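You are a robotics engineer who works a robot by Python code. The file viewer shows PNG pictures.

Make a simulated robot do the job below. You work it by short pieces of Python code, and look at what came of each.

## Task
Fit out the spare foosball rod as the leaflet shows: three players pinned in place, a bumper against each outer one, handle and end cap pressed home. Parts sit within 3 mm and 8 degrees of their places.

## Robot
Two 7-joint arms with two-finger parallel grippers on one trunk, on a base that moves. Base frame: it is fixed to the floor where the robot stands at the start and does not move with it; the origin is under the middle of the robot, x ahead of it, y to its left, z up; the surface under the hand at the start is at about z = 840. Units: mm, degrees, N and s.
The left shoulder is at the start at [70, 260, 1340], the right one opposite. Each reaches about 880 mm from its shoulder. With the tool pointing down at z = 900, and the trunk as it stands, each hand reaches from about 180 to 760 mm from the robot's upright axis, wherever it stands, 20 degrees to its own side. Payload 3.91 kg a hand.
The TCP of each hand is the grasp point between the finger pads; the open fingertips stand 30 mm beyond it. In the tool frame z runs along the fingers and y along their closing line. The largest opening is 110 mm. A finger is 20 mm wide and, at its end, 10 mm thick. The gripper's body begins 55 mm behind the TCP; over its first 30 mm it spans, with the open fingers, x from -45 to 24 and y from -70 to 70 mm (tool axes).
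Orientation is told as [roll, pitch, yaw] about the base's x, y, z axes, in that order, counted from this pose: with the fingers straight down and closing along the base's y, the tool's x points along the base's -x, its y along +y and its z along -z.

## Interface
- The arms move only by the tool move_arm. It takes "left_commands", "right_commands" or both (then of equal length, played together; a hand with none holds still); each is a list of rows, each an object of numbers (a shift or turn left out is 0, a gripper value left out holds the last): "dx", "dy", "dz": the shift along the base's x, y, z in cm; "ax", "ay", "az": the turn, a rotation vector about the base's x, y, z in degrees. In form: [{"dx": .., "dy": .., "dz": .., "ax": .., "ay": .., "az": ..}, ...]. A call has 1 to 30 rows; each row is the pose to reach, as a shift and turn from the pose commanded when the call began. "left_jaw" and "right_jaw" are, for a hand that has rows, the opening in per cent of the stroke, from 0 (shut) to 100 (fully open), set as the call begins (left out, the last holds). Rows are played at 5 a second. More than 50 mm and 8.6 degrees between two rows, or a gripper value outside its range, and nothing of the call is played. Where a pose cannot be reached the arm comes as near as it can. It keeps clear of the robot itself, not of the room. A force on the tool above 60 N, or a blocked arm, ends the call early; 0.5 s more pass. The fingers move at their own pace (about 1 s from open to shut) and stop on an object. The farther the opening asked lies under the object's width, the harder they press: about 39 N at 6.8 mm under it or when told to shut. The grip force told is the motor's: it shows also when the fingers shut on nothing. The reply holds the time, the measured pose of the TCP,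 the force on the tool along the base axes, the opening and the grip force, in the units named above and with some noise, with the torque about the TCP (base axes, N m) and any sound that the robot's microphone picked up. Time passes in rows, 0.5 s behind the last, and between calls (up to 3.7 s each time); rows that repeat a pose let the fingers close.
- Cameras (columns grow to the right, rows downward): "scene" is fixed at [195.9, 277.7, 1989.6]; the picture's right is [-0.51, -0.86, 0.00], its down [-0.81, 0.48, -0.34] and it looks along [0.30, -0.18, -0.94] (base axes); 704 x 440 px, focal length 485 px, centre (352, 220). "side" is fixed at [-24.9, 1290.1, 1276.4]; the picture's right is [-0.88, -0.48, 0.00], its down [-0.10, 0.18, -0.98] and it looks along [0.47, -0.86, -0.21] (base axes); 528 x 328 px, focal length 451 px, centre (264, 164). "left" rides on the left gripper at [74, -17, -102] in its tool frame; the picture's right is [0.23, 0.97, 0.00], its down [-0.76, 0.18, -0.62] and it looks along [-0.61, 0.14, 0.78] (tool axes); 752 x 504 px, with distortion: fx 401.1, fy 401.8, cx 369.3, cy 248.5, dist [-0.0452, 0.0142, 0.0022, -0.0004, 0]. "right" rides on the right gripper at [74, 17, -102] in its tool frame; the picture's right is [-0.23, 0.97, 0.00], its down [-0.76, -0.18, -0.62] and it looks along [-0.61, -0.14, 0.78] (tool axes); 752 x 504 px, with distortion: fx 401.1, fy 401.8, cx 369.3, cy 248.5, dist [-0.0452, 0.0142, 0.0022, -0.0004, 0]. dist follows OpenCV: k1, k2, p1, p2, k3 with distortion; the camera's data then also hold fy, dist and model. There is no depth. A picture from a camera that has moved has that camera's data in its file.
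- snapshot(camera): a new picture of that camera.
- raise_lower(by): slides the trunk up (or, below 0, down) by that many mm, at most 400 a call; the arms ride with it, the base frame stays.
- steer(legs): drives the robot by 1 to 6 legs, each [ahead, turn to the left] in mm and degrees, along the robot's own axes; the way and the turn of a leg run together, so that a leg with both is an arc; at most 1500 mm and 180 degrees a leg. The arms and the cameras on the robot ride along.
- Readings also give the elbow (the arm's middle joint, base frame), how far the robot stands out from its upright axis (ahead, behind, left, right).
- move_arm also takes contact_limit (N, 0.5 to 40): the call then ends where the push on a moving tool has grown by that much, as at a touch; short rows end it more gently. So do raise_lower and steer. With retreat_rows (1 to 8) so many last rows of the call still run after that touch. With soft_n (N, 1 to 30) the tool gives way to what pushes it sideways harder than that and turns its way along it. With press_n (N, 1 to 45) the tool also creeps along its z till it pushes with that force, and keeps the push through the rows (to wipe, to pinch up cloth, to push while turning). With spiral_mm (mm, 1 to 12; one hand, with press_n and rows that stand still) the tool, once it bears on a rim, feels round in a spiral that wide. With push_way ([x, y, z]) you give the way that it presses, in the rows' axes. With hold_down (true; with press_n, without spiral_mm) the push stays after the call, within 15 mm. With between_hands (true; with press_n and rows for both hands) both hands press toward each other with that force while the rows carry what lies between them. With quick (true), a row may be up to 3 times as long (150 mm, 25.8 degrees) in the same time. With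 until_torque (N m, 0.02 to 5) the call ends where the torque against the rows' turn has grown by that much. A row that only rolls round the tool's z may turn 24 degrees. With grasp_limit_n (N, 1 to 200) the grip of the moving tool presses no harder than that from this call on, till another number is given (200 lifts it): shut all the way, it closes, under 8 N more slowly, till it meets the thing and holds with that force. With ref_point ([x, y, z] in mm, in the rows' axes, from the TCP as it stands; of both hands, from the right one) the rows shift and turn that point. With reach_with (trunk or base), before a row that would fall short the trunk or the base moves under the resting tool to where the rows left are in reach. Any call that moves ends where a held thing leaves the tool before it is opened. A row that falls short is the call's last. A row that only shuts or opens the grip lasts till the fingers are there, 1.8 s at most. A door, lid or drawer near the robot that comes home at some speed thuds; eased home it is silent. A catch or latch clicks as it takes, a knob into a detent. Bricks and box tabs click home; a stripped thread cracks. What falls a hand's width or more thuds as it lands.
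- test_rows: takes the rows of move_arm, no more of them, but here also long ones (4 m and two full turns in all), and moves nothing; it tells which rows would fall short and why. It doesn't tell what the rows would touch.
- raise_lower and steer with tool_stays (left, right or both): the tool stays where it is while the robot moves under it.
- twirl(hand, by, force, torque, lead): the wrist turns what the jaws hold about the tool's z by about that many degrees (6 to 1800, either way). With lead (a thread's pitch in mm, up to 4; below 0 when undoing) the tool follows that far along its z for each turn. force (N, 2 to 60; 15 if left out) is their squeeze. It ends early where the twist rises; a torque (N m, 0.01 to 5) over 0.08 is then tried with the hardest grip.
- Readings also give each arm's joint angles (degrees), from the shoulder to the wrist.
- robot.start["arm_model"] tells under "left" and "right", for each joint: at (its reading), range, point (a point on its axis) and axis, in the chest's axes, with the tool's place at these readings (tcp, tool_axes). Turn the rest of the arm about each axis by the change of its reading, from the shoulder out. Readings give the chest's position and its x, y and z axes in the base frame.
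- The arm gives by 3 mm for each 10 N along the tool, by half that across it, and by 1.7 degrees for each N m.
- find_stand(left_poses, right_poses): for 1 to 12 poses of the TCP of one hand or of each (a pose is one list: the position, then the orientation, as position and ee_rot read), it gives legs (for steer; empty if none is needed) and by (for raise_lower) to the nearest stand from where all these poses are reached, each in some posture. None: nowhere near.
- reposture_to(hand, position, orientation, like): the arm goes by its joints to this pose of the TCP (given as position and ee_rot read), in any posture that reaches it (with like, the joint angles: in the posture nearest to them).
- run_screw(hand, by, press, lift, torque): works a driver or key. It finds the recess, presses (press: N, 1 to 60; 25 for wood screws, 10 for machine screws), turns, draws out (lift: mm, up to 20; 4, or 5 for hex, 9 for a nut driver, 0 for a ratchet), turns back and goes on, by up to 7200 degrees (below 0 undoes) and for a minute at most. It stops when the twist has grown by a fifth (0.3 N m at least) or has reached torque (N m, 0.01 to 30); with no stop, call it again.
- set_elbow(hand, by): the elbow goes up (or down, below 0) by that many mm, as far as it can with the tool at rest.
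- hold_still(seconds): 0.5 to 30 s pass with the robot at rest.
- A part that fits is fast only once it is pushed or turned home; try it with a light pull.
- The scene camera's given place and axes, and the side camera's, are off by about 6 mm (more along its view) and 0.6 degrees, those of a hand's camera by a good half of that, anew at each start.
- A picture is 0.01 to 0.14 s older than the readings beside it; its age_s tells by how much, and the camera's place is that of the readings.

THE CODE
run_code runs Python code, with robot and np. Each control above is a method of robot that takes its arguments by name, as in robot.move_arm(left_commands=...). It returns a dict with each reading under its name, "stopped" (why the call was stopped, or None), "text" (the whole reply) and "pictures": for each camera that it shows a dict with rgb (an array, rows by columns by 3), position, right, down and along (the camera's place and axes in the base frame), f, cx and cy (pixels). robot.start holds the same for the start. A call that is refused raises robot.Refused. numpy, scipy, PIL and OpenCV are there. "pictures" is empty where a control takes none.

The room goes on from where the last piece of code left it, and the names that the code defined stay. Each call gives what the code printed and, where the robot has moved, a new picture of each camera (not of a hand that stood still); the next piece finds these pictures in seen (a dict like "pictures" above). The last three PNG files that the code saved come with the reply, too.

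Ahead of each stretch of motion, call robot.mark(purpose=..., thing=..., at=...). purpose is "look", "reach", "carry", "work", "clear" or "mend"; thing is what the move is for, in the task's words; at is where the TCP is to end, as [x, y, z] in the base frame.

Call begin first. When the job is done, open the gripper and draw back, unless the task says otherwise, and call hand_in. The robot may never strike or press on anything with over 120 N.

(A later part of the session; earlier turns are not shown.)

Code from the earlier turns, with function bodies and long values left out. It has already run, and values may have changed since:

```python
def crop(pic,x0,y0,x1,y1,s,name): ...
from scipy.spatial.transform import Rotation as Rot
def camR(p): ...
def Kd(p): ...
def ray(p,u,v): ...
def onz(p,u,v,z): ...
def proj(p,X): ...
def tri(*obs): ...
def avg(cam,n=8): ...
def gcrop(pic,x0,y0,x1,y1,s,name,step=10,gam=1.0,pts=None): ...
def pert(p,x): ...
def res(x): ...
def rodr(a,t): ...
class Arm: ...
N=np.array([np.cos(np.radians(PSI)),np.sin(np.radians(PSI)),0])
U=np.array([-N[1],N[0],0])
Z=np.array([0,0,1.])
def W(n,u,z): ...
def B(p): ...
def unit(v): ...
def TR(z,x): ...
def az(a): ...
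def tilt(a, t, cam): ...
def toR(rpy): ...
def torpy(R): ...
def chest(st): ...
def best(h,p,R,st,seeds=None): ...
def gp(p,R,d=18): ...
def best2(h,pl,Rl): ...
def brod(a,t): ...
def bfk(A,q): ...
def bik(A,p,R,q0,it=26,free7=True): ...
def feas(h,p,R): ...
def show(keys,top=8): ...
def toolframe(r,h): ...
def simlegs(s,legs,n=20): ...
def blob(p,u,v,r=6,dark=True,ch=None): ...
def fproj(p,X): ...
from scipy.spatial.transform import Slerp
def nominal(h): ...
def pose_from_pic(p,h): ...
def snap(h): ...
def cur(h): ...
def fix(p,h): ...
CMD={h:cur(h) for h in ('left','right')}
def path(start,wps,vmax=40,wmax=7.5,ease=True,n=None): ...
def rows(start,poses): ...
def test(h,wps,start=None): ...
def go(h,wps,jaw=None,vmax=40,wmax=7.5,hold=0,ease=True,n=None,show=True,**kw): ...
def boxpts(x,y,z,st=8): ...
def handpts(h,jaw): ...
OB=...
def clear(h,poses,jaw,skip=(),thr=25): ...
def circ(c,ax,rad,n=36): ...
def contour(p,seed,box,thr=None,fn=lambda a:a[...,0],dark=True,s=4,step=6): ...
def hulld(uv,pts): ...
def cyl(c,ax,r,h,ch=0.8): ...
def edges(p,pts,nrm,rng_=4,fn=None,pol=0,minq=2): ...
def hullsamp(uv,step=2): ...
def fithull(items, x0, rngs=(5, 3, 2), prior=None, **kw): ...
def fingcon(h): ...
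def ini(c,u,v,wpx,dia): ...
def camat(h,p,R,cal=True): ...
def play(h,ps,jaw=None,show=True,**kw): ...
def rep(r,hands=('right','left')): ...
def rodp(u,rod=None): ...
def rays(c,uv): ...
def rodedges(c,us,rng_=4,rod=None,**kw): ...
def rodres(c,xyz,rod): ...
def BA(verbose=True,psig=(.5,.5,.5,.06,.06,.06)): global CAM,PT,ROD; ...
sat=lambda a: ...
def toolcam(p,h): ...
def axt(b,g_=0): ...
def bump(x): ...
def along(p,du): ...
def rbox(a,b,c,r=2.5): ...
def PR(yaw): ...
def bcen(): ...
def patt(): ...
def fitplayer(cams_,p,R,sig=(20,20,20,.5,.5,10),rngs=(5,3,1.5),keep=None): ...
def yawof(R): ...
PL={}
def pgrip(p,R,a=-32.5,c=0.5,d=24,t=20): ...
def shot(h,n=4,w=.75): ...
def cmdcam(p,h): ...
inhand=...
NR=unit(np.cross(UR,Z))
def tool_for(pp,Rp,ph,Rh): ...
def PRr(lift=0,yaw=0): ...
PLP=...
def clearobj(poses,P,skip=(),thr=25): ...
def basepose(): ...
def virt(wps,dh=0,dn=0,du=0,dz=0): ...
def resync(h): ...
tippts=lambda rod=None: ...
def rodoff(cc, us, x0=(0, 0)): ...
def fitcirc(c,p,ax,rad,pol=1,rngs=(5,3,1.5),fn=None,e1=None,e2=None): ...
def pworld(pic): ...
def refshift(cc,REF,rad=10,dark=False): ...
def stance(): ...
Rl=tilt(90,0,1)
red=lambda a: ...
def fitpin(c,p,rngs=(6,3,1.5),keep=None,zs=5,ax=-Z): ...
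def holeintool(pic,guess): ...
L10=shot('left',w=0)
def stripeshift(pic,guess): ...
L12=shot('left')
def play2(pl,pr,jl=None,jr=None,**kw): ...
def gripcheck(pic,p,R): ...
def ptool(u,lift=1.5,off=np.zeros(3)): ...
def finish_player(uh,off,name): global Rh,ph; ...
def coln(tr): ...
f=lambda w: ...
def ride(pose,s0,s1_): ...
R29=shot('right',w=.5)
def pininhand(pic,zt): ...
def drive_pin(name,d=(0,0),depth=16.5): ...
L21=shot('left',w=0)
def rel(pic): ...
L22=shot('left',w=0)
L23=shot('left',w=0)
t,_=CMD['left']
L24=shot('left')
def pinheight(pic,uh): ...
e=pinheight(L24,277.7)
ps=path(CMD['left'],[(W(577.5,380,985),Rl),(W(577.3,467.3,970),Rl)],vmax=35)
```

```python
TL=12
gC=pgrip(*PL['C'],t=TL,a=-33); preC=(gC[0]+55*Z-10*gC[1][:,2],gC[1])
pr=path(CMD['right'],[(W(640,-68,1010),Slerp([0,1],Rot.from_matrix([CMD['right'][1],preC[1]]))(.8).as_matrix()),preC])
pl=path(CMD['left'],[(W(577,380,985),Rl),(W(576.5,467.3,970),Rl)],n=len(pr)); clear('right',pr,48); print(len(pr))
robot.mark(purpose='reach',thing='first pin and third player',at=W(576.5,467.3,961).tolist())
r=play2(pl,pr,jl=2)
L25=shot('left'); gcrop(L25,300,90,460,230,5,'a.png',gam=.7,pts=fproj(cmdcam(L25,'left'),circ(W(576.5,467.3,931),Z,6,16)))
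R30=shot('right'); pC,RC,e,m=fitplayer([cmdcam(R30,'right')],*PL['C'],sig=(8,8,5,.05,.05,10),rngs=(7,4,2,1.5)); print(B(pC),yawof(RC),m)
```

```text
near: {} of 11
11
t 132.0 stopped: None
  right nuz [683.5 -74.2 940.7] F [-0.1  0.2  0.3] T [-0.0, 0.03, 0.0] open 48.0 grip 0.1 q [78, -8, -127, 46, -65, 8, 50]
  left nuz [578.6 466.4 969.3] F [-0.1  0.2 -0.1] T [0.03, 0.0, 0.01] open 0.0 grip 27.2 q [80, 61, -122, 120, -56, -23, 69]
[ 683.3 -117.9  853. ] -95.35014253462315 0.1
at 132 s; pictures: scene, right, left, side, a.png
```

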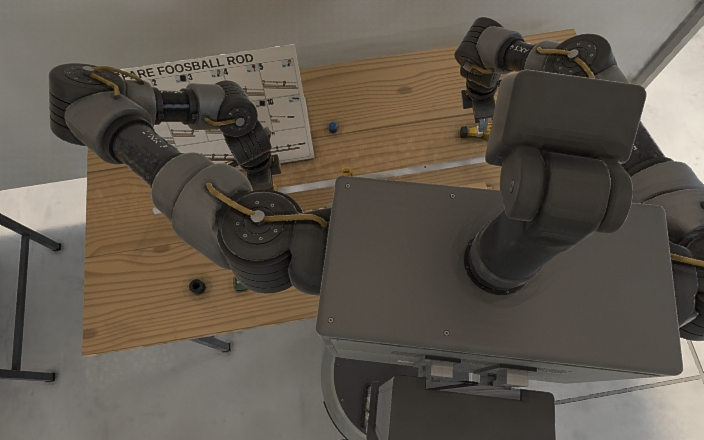

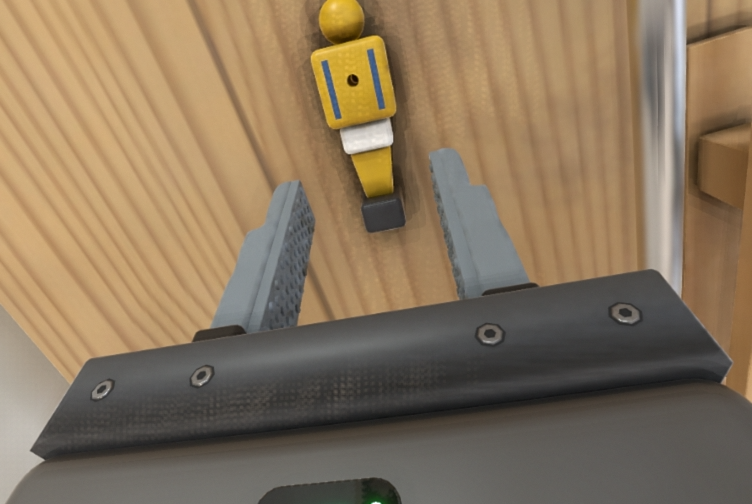

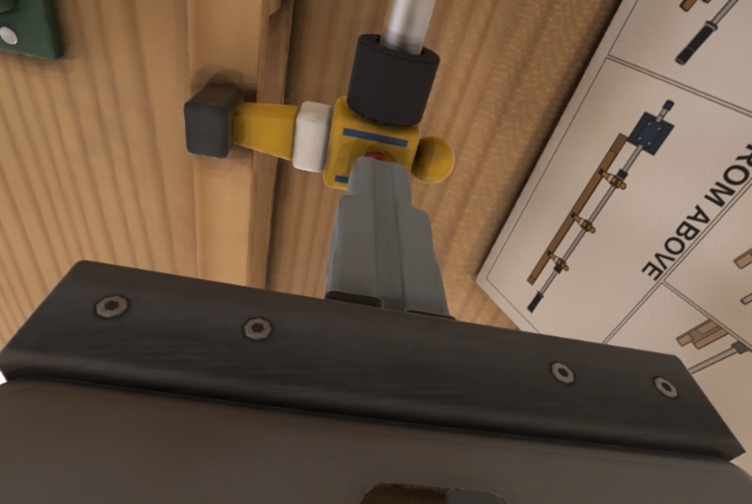

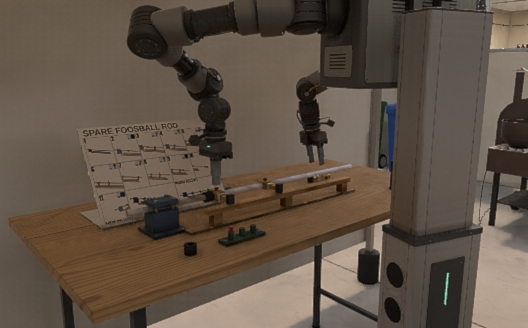

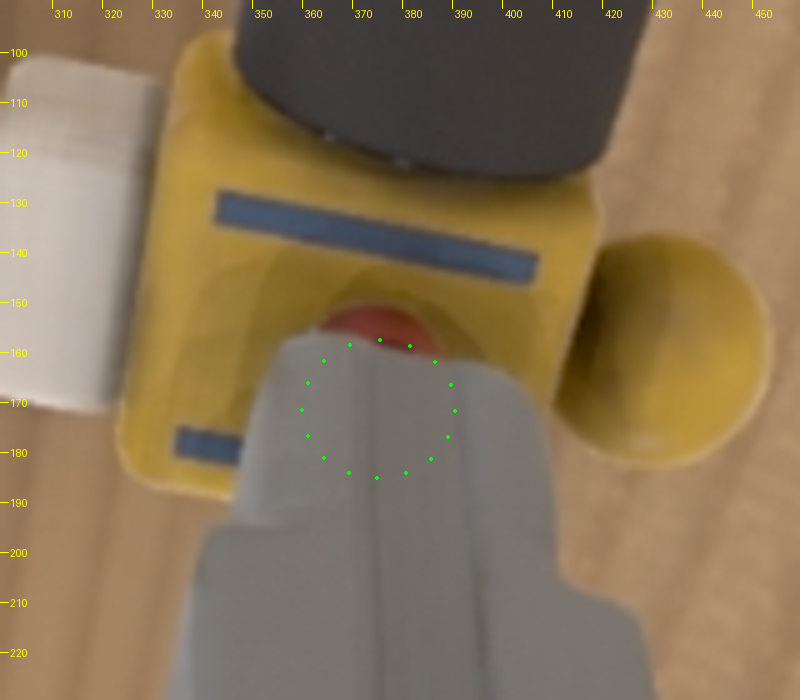

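```python
t,_=CMD['left']
robot.mark(purpose='work',thing='first pin pressed home',at=(t-10*Z).tolist())
r=go('left',[(t-26*Z,Rl)],vmax=3,ease=False,hold=1,contact_limit=26)
resync('left'); t,_=CMD['left']; CMD['left']=(t,Rl)
robot.mark(purpose='reach',thing='third pin',at=W(387,555,905).tolist())
r=go('left',[(t+21*Z,Rl)],jaw=28,vmax=12)
L26=shot('left'); e=pinheight(L26,467.5); gcrop(L26,330,105,420,195,8,'a.png',gam=.7,pts=e)
```

```text
t 134.1 stopped: stopped in row 8 (left hand): the force on the tool changed by as much as was asked; the commanded pose now lies on the row's line, as far along as the tool got
  left nuz [578.8 466.7 960.8] F [1.5 0.9 4.5] T [0.08, -0.07, -0.07] open 0.0 grip 27.1 q [79, 60, -121, 119, -55, -24, 68]
  text ["stopped in row 8 (left hand): the force on the tool changed by as much as was asked; the commanded pose now lies on the row's line, as far along as the tool got"]
  cam-pose [578.3 467.4 960.4] err [ 1.8  0.1 16.4] [0.19, 0.03, -0.49]
t 134.9 stopped: None
  left nuz [578.1 464.7 979.7] F [ 0.1 -0.7  0.3] T [-0.01, -0.01, -0.02] open 28.1 grip 0.1 q [81, 62, -120, 122, -58, -23, 70]
  cam-pose [577.4 466.5 979.4] err [-1.2 -0.6 -2.2] [0.17, -0.05, -0.36]
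head top over chest [8.38, -0.28] 0.22 0.4790188888247542 58
at 135 s; pictures: scene, left, side, a.png
```

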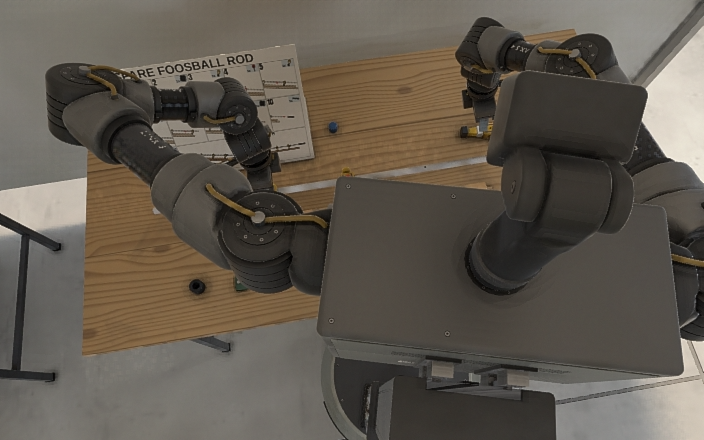

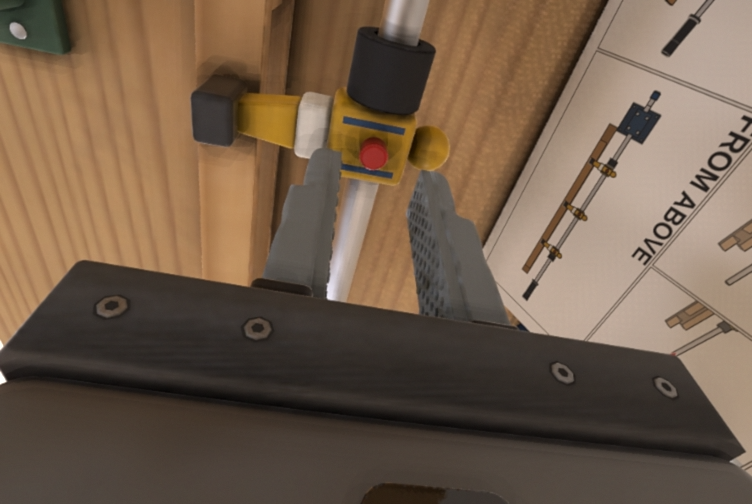

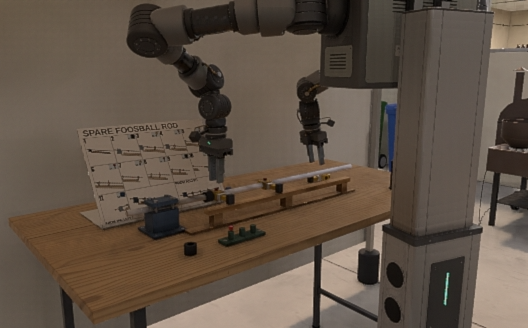

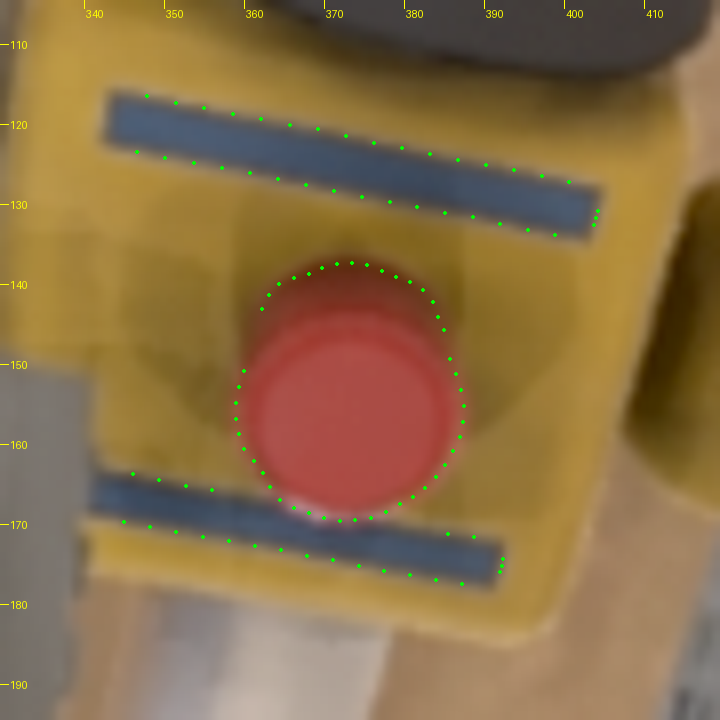

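```python
pC[2]=853.0; gC=pgrip(pC,RC,t=TL,a=-32.8); OB.pop('C',None)
pl=path(CMD['left'],[(W(470,520,975),Rl),(W(386.3,555,926),Rl)],vmax=35); pr=path(CMD['right'],[gC],n=len(pl))
clear('left',pl,30); clear('right',pr,48); 
robot.mark(purpose='reach',thing='third player and third pin',at=gC[0].tolist())
r=play2(pl,pr)
R31=shot('right'); L27=shot('left')
def gripcheck(pic,p,R,tl=20):
    p,R,e,m=fitplayer([cmdcam(pic,'right')],p,R,sig=(8,8,5,.05,.05,10),rngs=(7,4,2,1.5)); t,Rt=pic['cmd']; v=Rt.T@(p-t); a=np.radians(tl)
    d=v[0]*np.cos(a)+(v[2]-24)*np.sin(a); h=-v[0]*np.sin(a)+(v[2]-24)*np.cos(a)
    print('player',B(p),round(yawof(R),2),m,len(e),'in tool',v,'ahead',round(d,1),'below',round(h,1)); return p,R,v,d,h
pC,RC,v,d,h=gripcheck(R31,pC,RC,TL)
pp,e,m=fitpin(cmdcam(L27,'left'),W(386.3,555,881.5),rngs=(8,4,2,1.5)); print('pin',B(pp),m,B(L27['meas'][0]-L27['cmd'][0]))
```

```text
near: {('finger', 'P1'): (15.9, 2), ('finger', 'pins'): (15.9, 6)} of 7
near: {('finger', 'table'): (6.6, 6)} of 7
t 136.8 stopped: None
  right nuz [685.6 -81.1 877.1] F [ 0.5 -0.1  0. ] T [-0.02, -0.01, 0.01] open 48.0 grip 0.1 q [66, -17, -140, 18, -59, 20, 42]
  left nuz [386.5 554.7 923.8] F [0.6 0.4 0.1] T [0.0, 0.02, 0.02] open 28.1 grip 0.0 q [48, 81, -123, 131, -21, -46, 36]
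player [ 683.2 -116.9  851.9] -95.42 0.08 96 in tool [30.8  0.2 32.2] ahead 31.8 below 1.6
pin [387.4 553.2 884.3] 0.13002120483204038 [-0.4  1.5 -2.4]
at 137 s; pictures: scene, right, left, side
```

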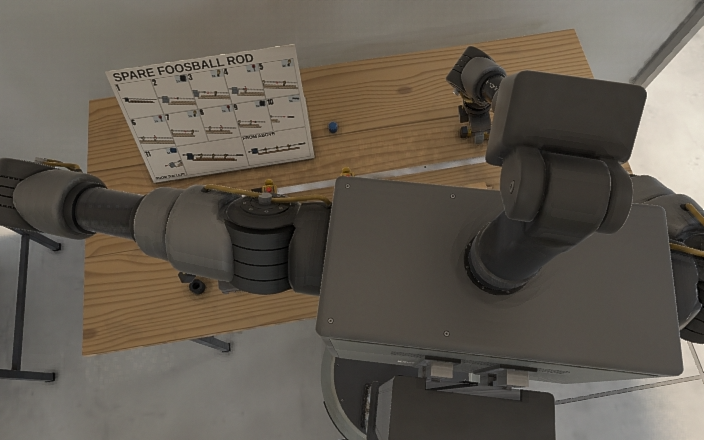

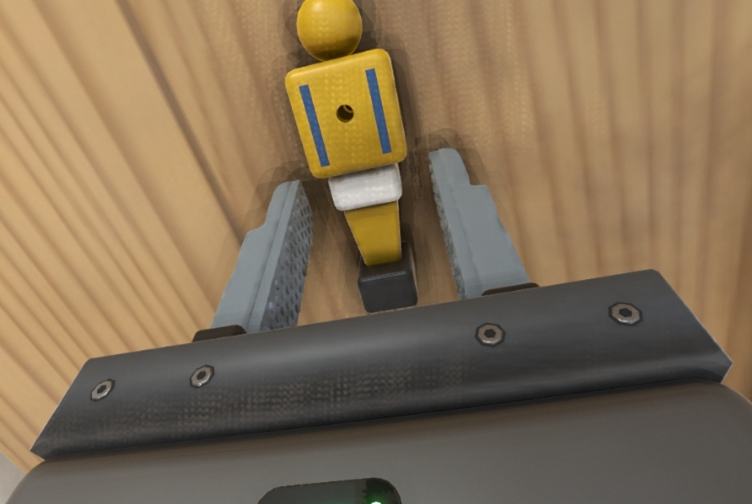

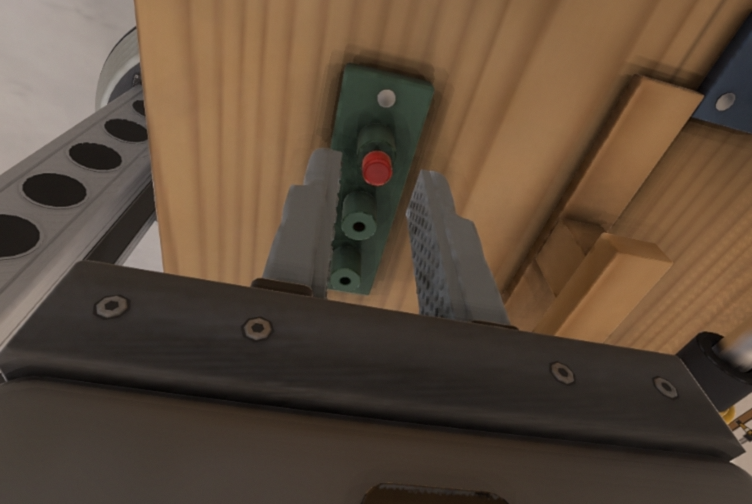

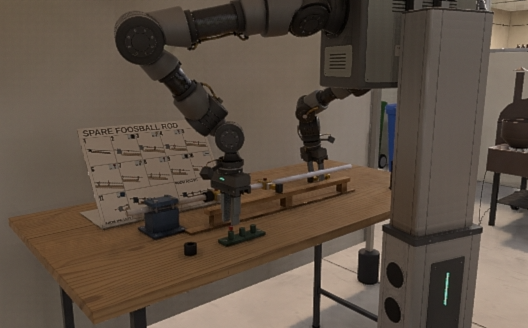

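```python
gp3=(W(387.4,552.8,907.5),Rl)
r=play2(path(CMD['left'],[gp3],n=4),[CMD['right']]*4,jr=0)
L28=shot('left'); p3_,e,m=fitpin(toolcam(L28,'left'),np.array([0,0,24.]),ax=Z); print('pin in tool',p3_,m)
RN=tilt(0,TL,1).T@PR(0)
R32=shot('right'); ph,Rh,e,m=inhand(R32,'right',v,RN); print(np.round(ph,2).tolist(),np.round(Rot.from_matrix(RN.T@Rh).as_rotvec(degrees=True),2).tolist(),m,len(e))
if abs(p3_[1])<1.6 and abs(p3_[0])<3 and 23<p3_[2]<25.8:
    r=go('left',[(gp3[0]+Rl@np.array([0,p3_[1]*.7,0]),Rl)],jaw=0,hold=3)
off=W(-1.,0,1.4); t0_,Rt0=CMD['right']
wpr=[(t0_+W(-6,-6,60),Rt0),tool_for(W(620,-205,945),PRr(1.5,-40),ph,Rh),ptool(-197,1.5,off+14*Z),ptool(-180,1.5,off)]
pr=path(CMD['right'],wpr); clear('right',pr,24); clearobj(path(CMD['right'],wpr,vmax=10,wmax=2),PLP@Rh.T+ph)
tl=CMD['left'][0]; pl=path(CMD['left'],[(tl+36*Z,Rl)],vmax=13,ease=False); pl+=path(pl[-1],[(W(460,440,1000),Rl)],vmax=25)
test('right',wpr+[ptool(u,2,off) for u in (-100,0,100)]); test('left',[pl[2],pl[-1]]); print(len(pl),len(pr))
```

```text
t 138.1 stopped: None
  right nuz [685.1 -80.1 876.8] F [-0.1  0.1  0.2] T [-0.01, -0.03, -0.04] open 23.7 grip 38.7 q [66, -18, -141, 17, -59, 21, 42]
  left nuz [387.6 552.4 905.4] F [0.1 0.4 0.5] T [0.0, -0.03, 0.04] open 28.1 grip 0.0 q [46, 78, -123, 128, -18, -46, 35]
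pin in tool [ 0.6  0.5 24.5] 0.11229639211138931
[31.05, 0.05, 31.5] [-0.04, 0.12, -0.11] 0.07 96
t 139.5 stopped: None
  left nuz [387.8 552.2 905.1] Fm [-0.2 -0.1  0.2] T [-0.02, 0.02, 0.02] open 10.2 grip 39.0 q [46, 78, -123, 128, -18, -46, 35]
  cam-pose [387.  553.3 907. ] err [-0.8  0.5 -0.5] [0.15, -0.13, -0.43]
near: {('finger', 'rod'): (15.6, 14)} of 15
load near: {'table': (8.1, 0), 'rod': (11.0, 61)}
every row is in reach
every row is in reach
10 15
at 140 s; pictures: scene, right, left, side
```

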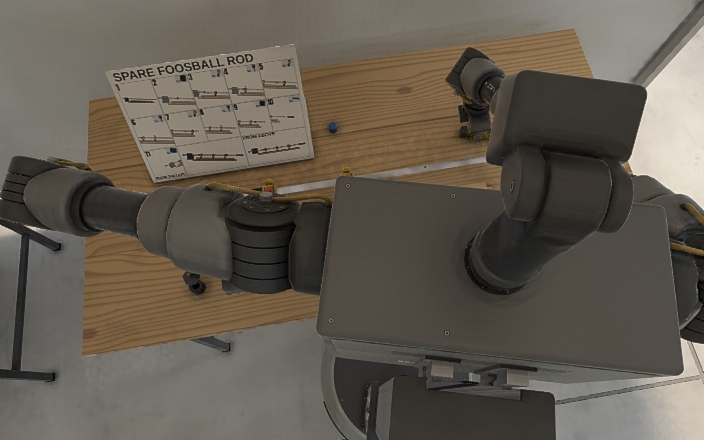

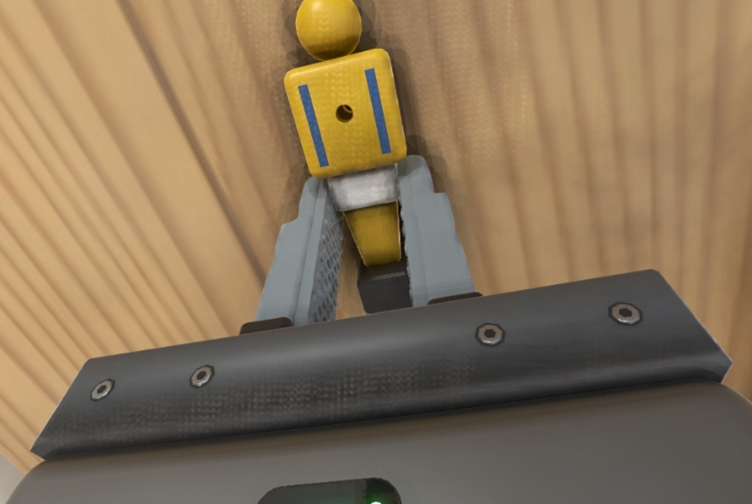

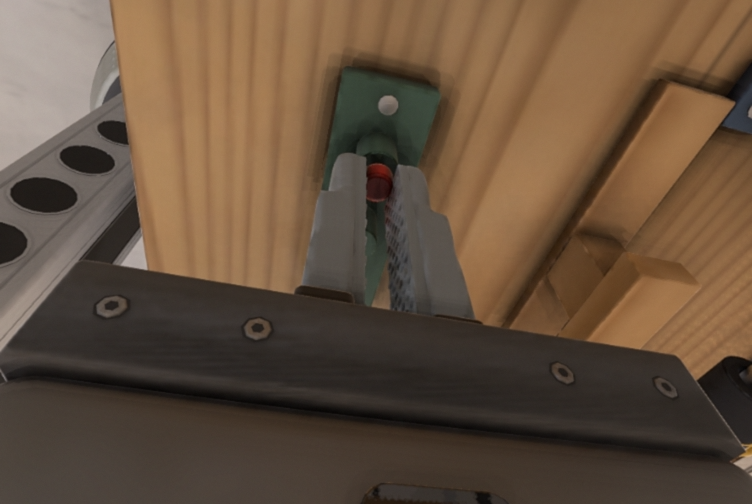

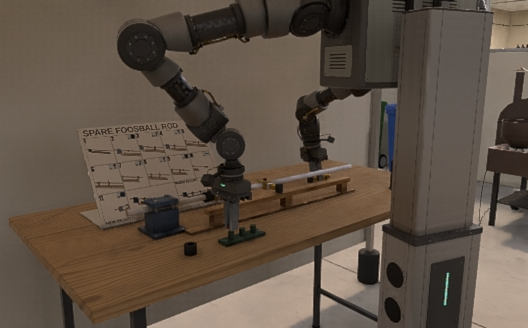

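```python
import inspect
robot.mark(purpose='carry',thing='third player to the rod tip, third pin out of its block',at=pr[-1][0].tolist())
r=play2(pl,pr)
R=shot('right'); ph,Rh,e,m=inhand(R,'right',ph,Rh); print(ph,m)
x,e2=rodoff(cmdcam(R,'right'),np.arange(-147,-70,2.),(-1.3,0)); print(x)
gcrop(R,200,20,520,260,3,'a.png',pts=np.r_[e,e2],gam=.9)
```

```text
t 143.3 stopped: None
  right nuz [ 539.  -181.1  933.9] F [ 0.2 -0.6 -0.6] T [-0.04, 0.01, -0.04] open 23.7 grip 38.9 q [80, 32, -123, 101, -46, -23, -42]
  left nuz [460.  437.9 998.1] F [ 0.2 -0.  -0.6] T [-0.01, -0.03, 0.03] open 10.2 grip 39.3 q [79, 53, -130, 144, -62, -42, 98]
[31.   0.  31.7] 0.1
[-1.6  1.8]
at 143 s; pictures: scene, right, left, side, a.png
```

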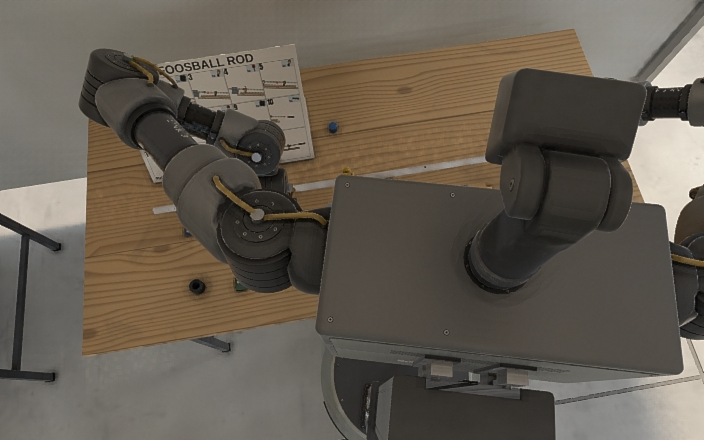

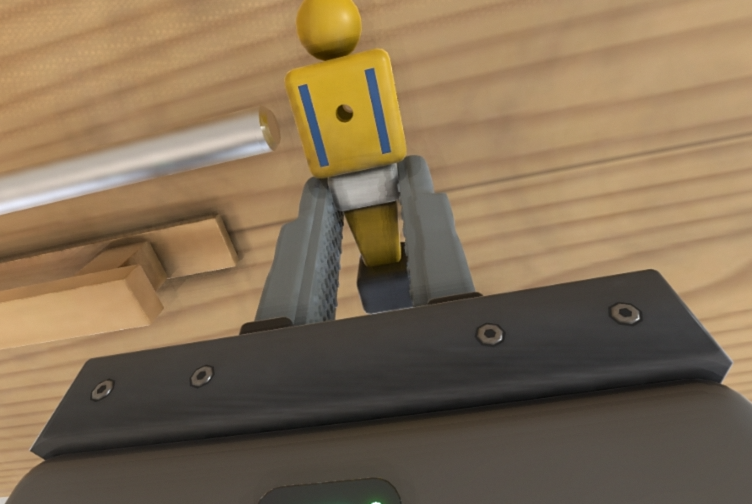

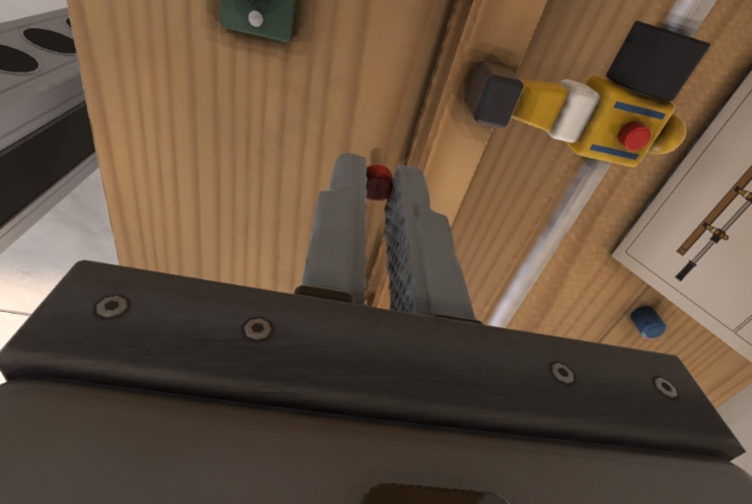

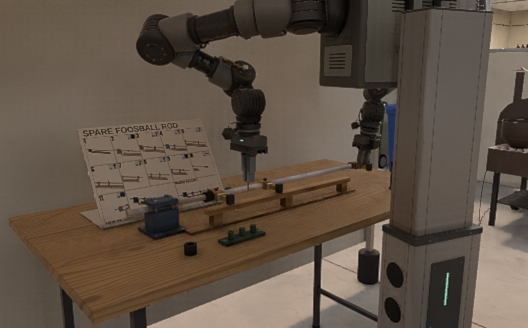

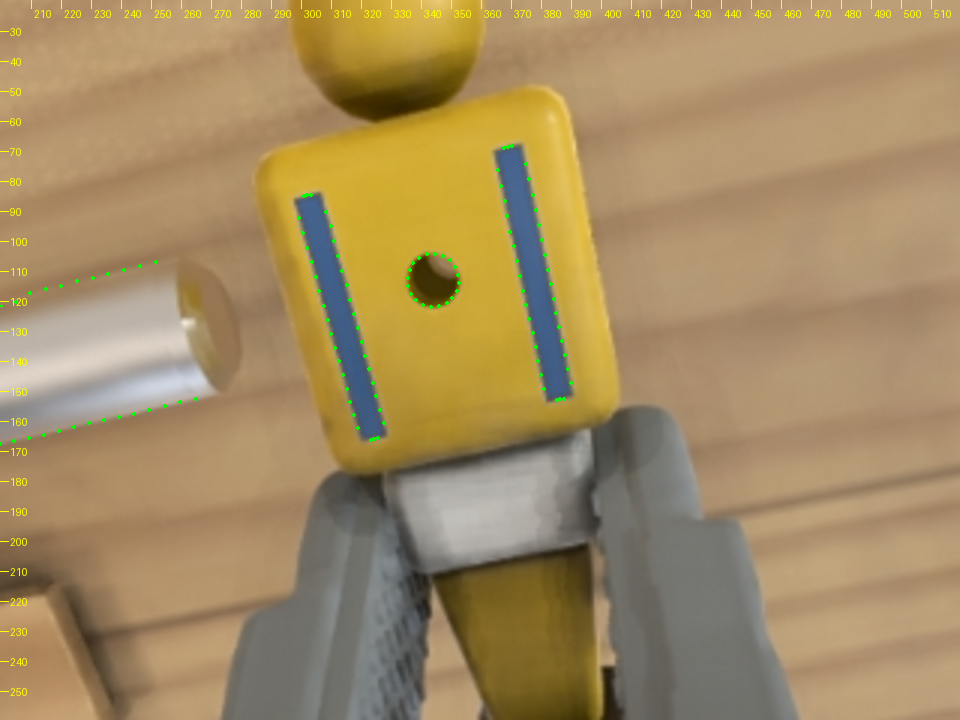

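```python
off=W(x[0],0,1.5)
robot.mark(purpose='carry',thing='third player on to the rod',at=ptool(-125,1.5,off)[0].tolist())
r=go('right',[ptool(-173,1.5,off),ptool(-125,1.5,off)],vmax=7,ease=False,hold=2,contact_limit=12)
print(r['text'][:900])
```

```text
t 146.0 stopped: None
  right nuz [ 538.3 -124.4  935.8] Fm [ 2.7 -0.9 -0.6] T [-0.03, -0.06, 0.01] open 23.7 grip 38.9 q [78, 26, -121, 103, -50, -27, -34]
  cam-pose [ 539.5 -124.8  936.1] err [0.4 0.1 1. ] [0.2, 0.23, 0.04]
t: 146.0
left_position: [587.4, 241.7, 998.0]
left_ee_rot: [0.1, 0.3, -111.6]
left_ft_force: [0.0, -0.2, -0.3]
left_mean force: [0.02, -0.37, -0.03]
left_ft_torque: [-0.02, 0.03, -0.01]
left_opening: 10.2
left_grasp_force: 39.0
left_joint angles: [79.3, 52.8, -130.1, 143.6, -62.1, -41.9, 98.0]
left_elbow: [775.1, 368.4, 1347.5]
right_position: [456.9, -310.7, 935.8]
right_ee_rot: [-0.1, 10.5, 158.8]
right_ft_force: [2.0, -1.5, -0.8]
right_mean force: [2.19, -1.86, -0.64]
right_ft_torque: [-0.05, -0.05, 0.01]
right_opening: 23.7
right_grasp_force: 38.9
right_joint angles: [78.5, 25.6, -121.4, 102.9, -50.0, -26.7, -33.6]
right_elbow: [285.0, -448.8, 1325.1]
right joints allow a turn about the tool's z of: [220.0, -150.0]
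trunk travel left (down, up): [-923.0, 17.0]
robot x, y, heading: [198.0, 119.7, -37.2]
stands out: [546.0, 284.0, 625.0, 476.0]
chest position: [198.2, 120.3, 1414.3]
che
at 146 s; pictures: scene, right, side
```

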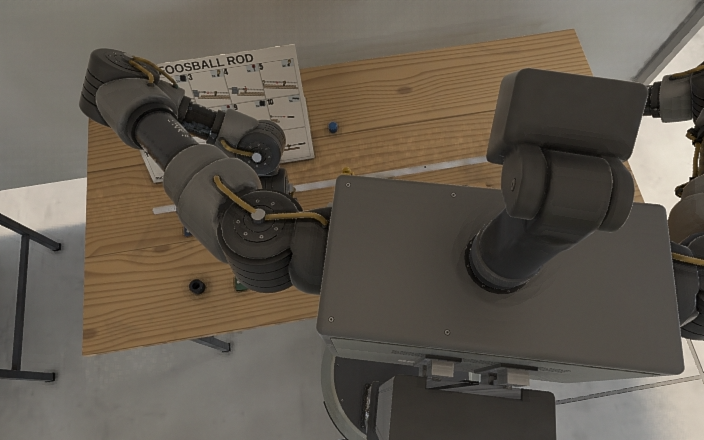

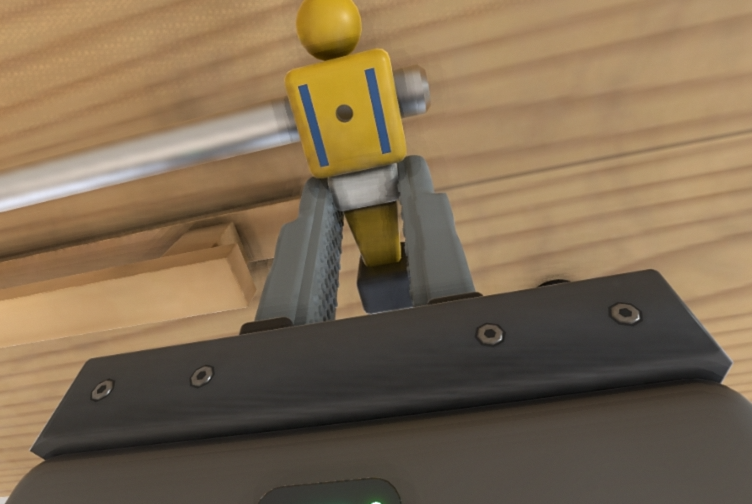

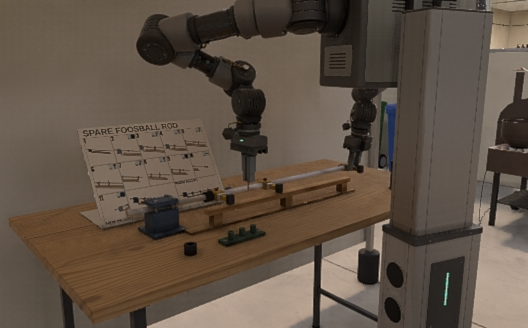

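```python
off=off+W(.7,0,0)
res=finish_player(88,off,'third player')
if res: gcrop(res[1],325,95,365,130,24,'b.png',gam=.6)
```

```text
t 148.5 stopped: None
  right nuz [538.3  62.9 935. ] Fm [ 2.   0.  -0.7] T [0.04, -0.05, 0.02] open 23.7 grip 38.8 q [74, -1, -117, 96, -63, -30, -10]
  cam-pose [537.8  63.4 935.1] err [-2.1  0.3  0.6] [-0.16, -0.02, 0.04]
player [576.5  63.  909.5] hole [577.1  87.4 916.1] 2.72 32 to go 24.39
t 150.0 stopped: None
  right nuz [539.4  88.2 933.6] Fm [ 0.1 -0.3  0.6] T [0.03, -0.04, -0.02] open 23.7 grip 39.3 q [73, -5, -116, 94, -65, -30, -8]
  cam-pose [538.2  88.5 934.4] err [-1.8  1.   0.3] [-0.18, -0.02, 0.03]
at 150 s; pictures: scene, right, side, a.png, b.png
```

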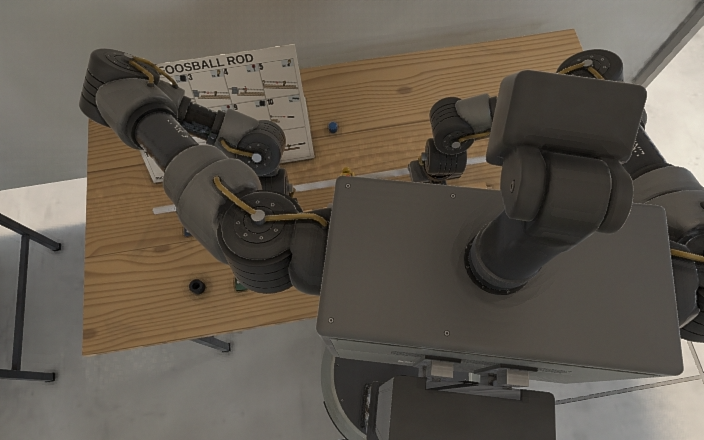

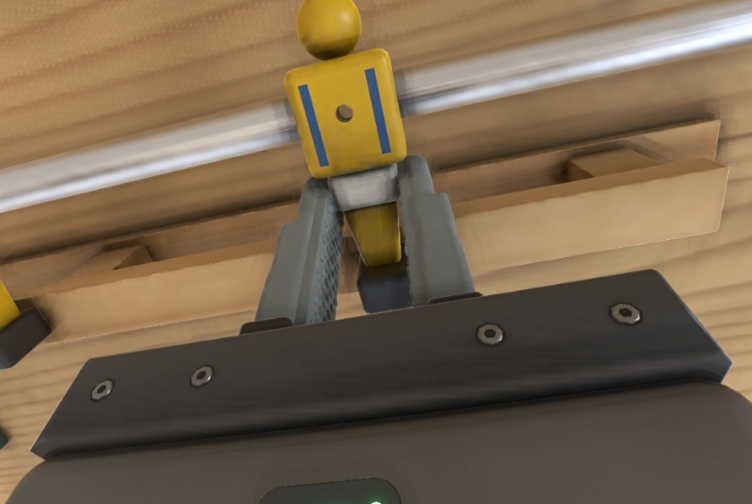

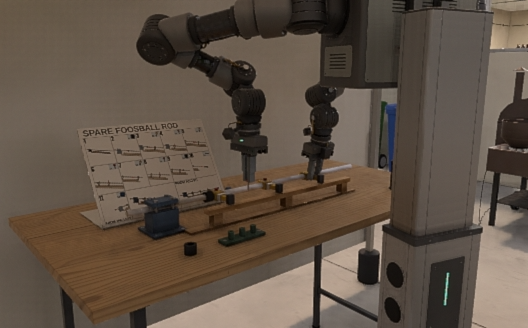

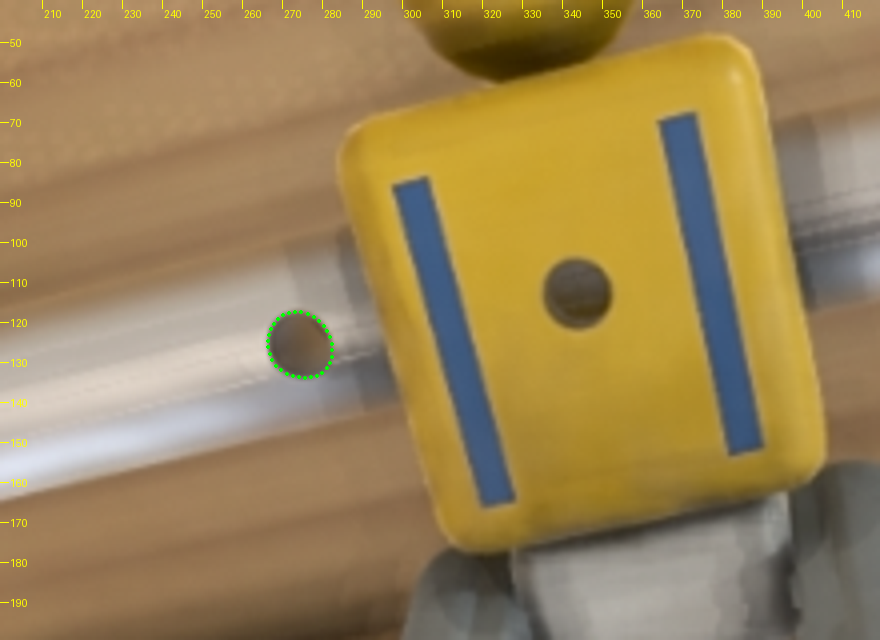

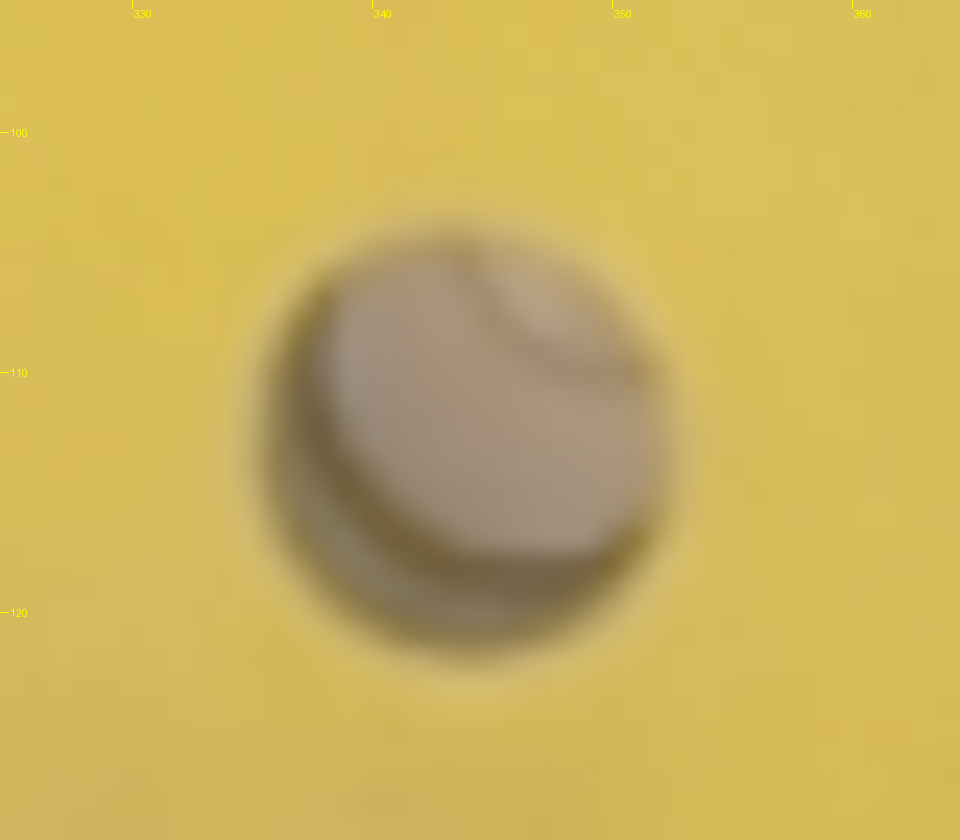

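```python
Ra,Rb_,hc=res
ct=toolcam(Rb_,'right')
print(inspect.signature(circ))
pts=[]
for z,r_ in ((12,2.65),(7.0,2.65),(-8.5,2.65)):
    c=ph+Rh@np.array([0,0,z]); 
    a=np.linspace(0,2*np.pi,60,endpoint=False)
    P=c+np.outer(np.cos(a),Rh[:,0])*r_+np.outer(np.sin(a),Rh[:,1])*r_
    pts.append(np.array([fproj(ct,p) for p in P]))
gcrop(Rb_,325,95,365,130,24,'b.png',gam=.6,pts=np.concatenate(pts))
print(B(pworld(Rb_)[0]))
```

```text
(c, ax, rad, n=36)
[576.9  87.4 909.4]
at 150 s; pictures: b.png
```

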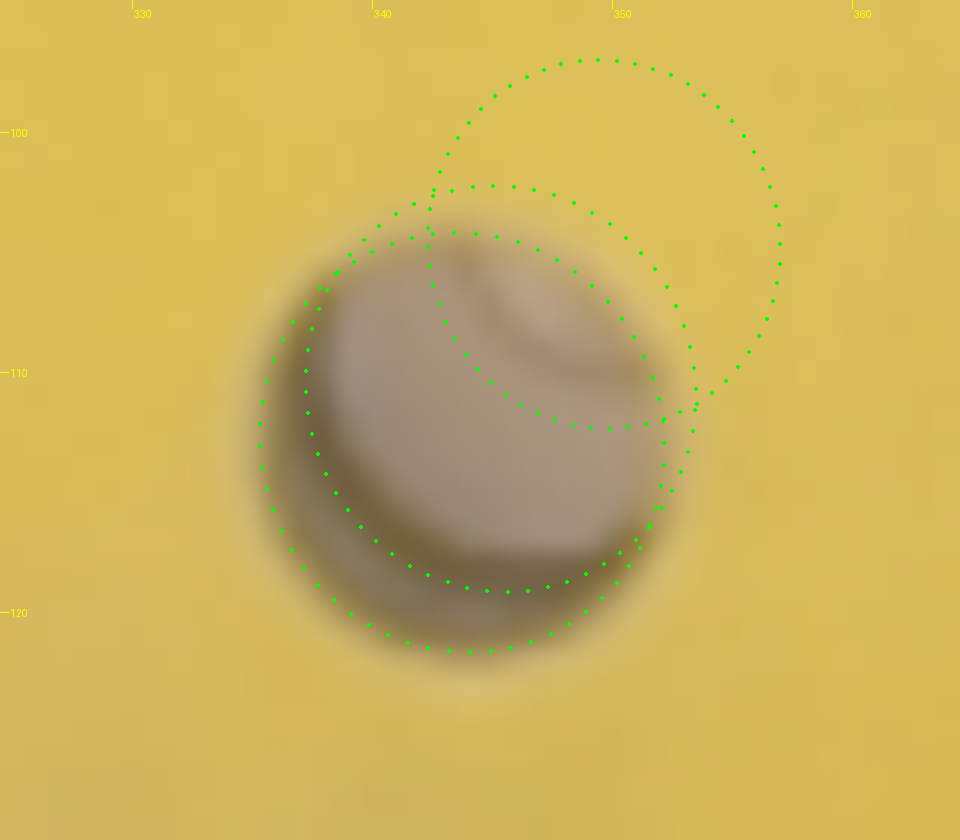

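```python
OB['P3']=[[v[0]+(0 if i!=1 else 87.4-278.5),v[1]+(0 if i!=1 else 87.4-278.5)] for i,v in enumerate(OB['P2'])]
print(OB)
t0,R0=CMD['right']
up=(t0+Z*50,R0)
for a in (-120,-90,-60,-30):
    Rp=tilt(a,30,-1); g=gp(W(422,-217,915),Rp,15); pre=(g[0]-Rp[:,2]*30+Z*50,Rp)
    Rq=tilt(90,60,1)
    print('az',a)
    test('right',[up,pre,g,(g[0]+Z*50,Rp),gp(W(577,-380,930),Rq,15),gp(W(577,-240,908),Rq,15),gp(W(577,-150,908),Rq,15)])
test('left',[(W(577,87.4,990),Rl),(W(577,87.4,950),Rl)])
```

```text
{'table': ((292, 990), (-455, 945), (800, 839)), 'rod': ((569.5, 585.5), (-152, 746), (900, 917)), 'rail': ((495, 523.5), (-54, 549), (839, 896)), 'clamp': ((550, 606), (600, 686), (839, 936)), 'pins': ((378, 396), (474, 564), (839, 881)), 'b1': ((375, 407), (657, 689), (839, 864)), 'handle': ((406, 440), (-237, -203), (839, 943)), 'cap': ((755, 778), (277, 299), (839, 858)), 'P1': ((504, 614), (451, 511), (895, 931)), 'P2': ((504, 614), (261, 295), (895, 930)), 'P3': [[504, 614], [69.9, 103.9], [895, 930]]}
az -120
right hand would fall short: row 7, 8 (row 7: the arm is stretched; short by 30.0 mm and 12.0 degrees; another posture of the arm reaches the last pose; with reach_with the robot looks for a place from which the rows are in reach)
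az -90
right hand would fall short: row 7, 8 (row 7: the arm is stretched; short by 31.0 mm and 12.0 degrees; another posture of the arm reaches the last pose; with reach_with the robot looks for a place from which the rows are in reach)
az -60
right hand would fall short: row 8, 9 (row 8: the arm is stretched; short by 32.0 mm and 13.0 degrees; another posture of the arm reaches the last pose; with reach_with the robot looks for a place from which the rows are in reach)
az -30
right hand would fall short: row 7, 8, 9, 10 (row 7: joint 3, 7 at its end (1 is at the shoulder); short by 108.0 mm and 53.0 degrees; another posture of the arm reaches the last pose; with reach_with the robot looks for a place from which the rows are in reach)
left hand would fall short: row 1, 2 (row 1: the arm would meet the other arm; short by 79.0 mm and 0.0 degrees; the last pose is in reach with the trunk moved by -350.0 mm; with reach_with the robot looks for a place from which the rows are in reach)
at 150 s; pictures: scene, side
```

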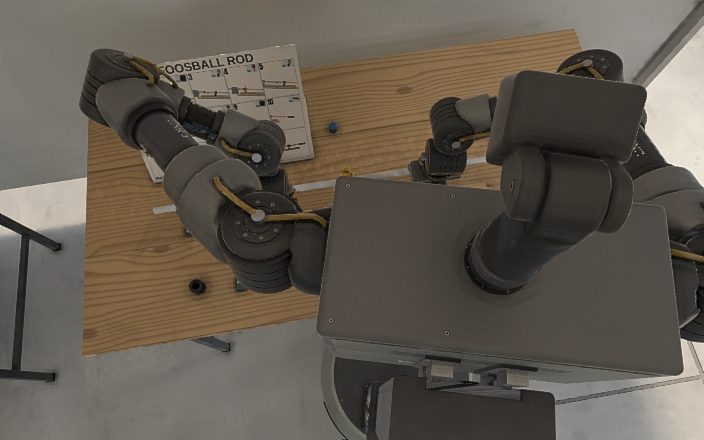

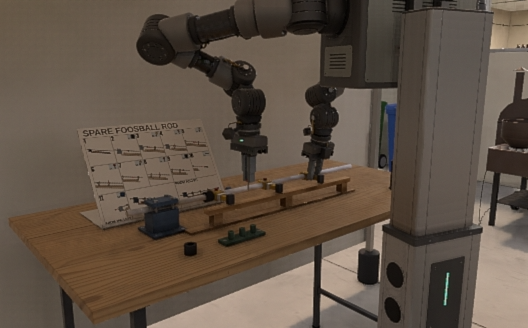

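```python
cc=fix(R29,'right') if False else R29
uv=fproj(R29,W(422,-218,890)); print(uv, B(np.array(R29['position'])))
gcrop(R29,int(max(0,uv[0]-90)),int(max(0,uv[1]-90)),int(min(752,uv[0]+90)),int(min(504,uv[1]+90)),5,'a.png',gam=.6)
```

```text
[616.8   8.5] [ 437.9  -93.3 1142.5]
at 150 s; pictures: a.png
```

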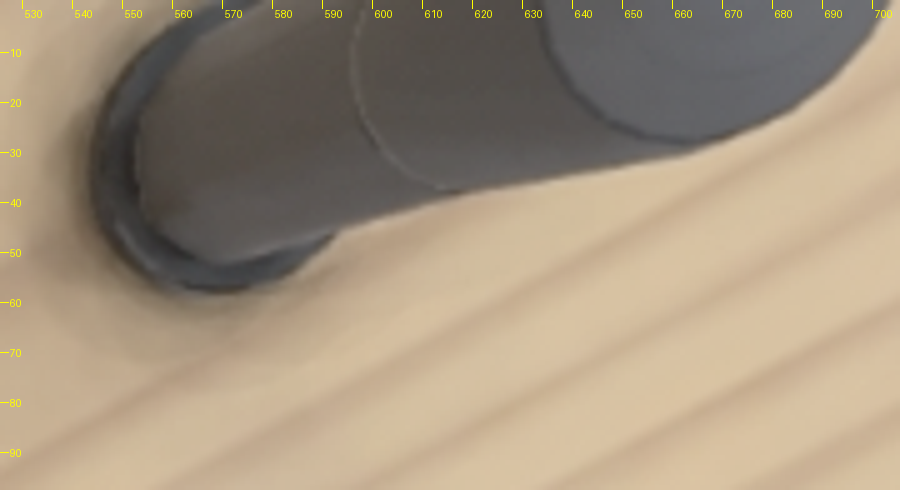

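```python
RpH=tilt(-90,30,-1); gH=gp(W(422,-217,915),RpH,15); preH=(gH[0]-RpH[:,2]*30+Z*45,RpH)
t0,R0=CMD['right']
wpr=[(t0+Z*45,R0),(t0+W(-25,-70,85),Slerp([0,1],Rot.from_matrix([R0,RpH]))(.2).as_matrix()),preH]
pr=path(CMD['right'],wpr,vmax=35)
clear('right',pr,48,skip=()); 
hole3=W(576.9,87.4,0)
tl=hole3+Z*981.5-Rl@np.array([.5,.4,0])
pl=path(CMD['left'],[(W(540,250,1003),Rl),(tl+W(-2,25,14),Rl),(tl,Rl)],vmax=32)
print(len(pl),len(pr)); pl=[CMD['left']]*max(0,len(pr)-len(pl)+1)+pl; pl+= [pl[-1]]*2
clear('left',pl,10)
for a,b in zip(pl,pr+[pr[-1]]*10): print(B(a[0]),B(b[0]))
c=camat('right',*preH); print([np.round(fproj(c,W(422,-218,z))) for z in (840,890,943)])
print(robot.test_rows(left_commands=rows(CMD['left'],pl),right_commands=rows(CMD['right'],pr+[pr[-1]]*(len(pl)-len(pr))))['text'])
```

```text
near: {('finger', 'rod'): (19.8, 0), ('finger', 'P3'): (6.4, 0)} of 15
12 15
near: {('finger', 'P3'): (21.5, 15)} of 18
[ 460.  440. 1000.] [540.   87.5 958.8]
[ 460.  440. 1000.] [539.   84.7 987.3]
[ 460.  440. 1000.] [ 529.3   56.6 1008.1]
[ 460.  440. 1000.] [ 516.6   21.6 1018.8]
[ 469.1  421.  1000.8] [ 506.8   -3.2 1019. ]
[ 483.6  389.  1001.8] [ 497.2  -27.4 1018.9]
[ 497.5  356.8 1002.5] [ 487.6  -50.9 1018.6]
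[ 510.7  324.5 1002.8] [ 478.2  -73.8 1017.9]
[ 523.6  292.1 1003. ] [ 468.9  -96.  1016.8]
[ 536.2  259.7 1003. ] [ 459.6 -117.2 1015.1]
[ 548.2  226.7 1002.8] [ 450.5 -137.5 1012.7]
[ 558.   192.2 1001.8] [ 441.4 -156.7 1009.5]
[566.  157.5 999.9] [ 432.5 -174.7 1005.3]
[572.4 123.9 996.9] [ 425.5 -188.1 1001.3]
[575.9  98.9 989.9] [ 422.  -194.5  999. ]
[576.5  86.9 981.5] [ 422.  -194.5  999. ]
[576.5  86.9 981.5] [ 422.  -194.5  999. ]
[576.5  86.9 981.5] [ 422.  -194.5  999. ]
Traceback (most recent call last):
  File "code99", line 12, in <module>
    c=camat('right',*preH); print([np.round(fproj(c,W(422,-218,z))) for z in (840,890,943)])
  File "code27", line 6, in camat
    m,Rm=nominal(h); C=Rm@R.T; c=dict(position=p+R@m,right=C[0],down=C[1],along=C[2],f=401.1,fy=401.8,cx=369.3,cy=248.5,dist=R0['dist']); return fix(c,h) if cal else c
                                                                                                                             ~~^^^^^^^^
IndexError: only integers, slices (`:`), ellipsis (`...`), numpy.newaxis (`None`) and integer or boolean arrays are valid indices
at 150 s; pictures: none, as the robot has not moved
```

```python
R0=robot.start['pictures']['right']; print(R0['dist'])
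c=camat('right',*preH); print([np.round(fproj(c,W(422,-218,z))) for z in (840,890,943)])
print(robot.test_rows(left_commands=rows(CMD['left'],pl),right_commands=rows(CMD['right'],pr+[pr[-1]]*(len(pl)-len(pr))))['text'])
import re
names=set()
for k,v in list(globals().items()):
    if inspect.isfunction(v) and v.__globals__ is globals():
        def walk(co):
            for n_ in co.co_names: yield n_
            for c_ in co.co_consts:
                if hasattr(c_,'co_names'): yield from walk(c_)
        for n_ in walk(v.__code__):
            if n_ in globals() and not callable(globals()[n_]) and not inspect.ismodule(globals()[n_]): names.add(n_)
print(sorted(names))
```

```text
[-0.  0.  0. -0.  0.]
[array([343., -18.]), array([352.,  49.]), array([364., 137.])]
every row is in reach
['ARM', 'BP', 'CAM', 'CMD', 'CN', 'CR', 'Cs', 'EXTRA', 'F', 'FING', 'G', 'LOG', 'MOUNT', 'N', 'NR', 'OB', 'PIC', 'PSI', 'PT', 'R', 'R0', 'R0m', 'ROD', 'RODE', 'Rh', 'Rl', 'SIG', 'ST', 'U', 'UR', 'Z', 'ZR', 'a', 'c_', 'col', 'keys', 'obs', 'p', 'ph', 'q0', 'r_', 'robot', 't', 'x', 'xb']
at 150 s; pictures: scene, side
```

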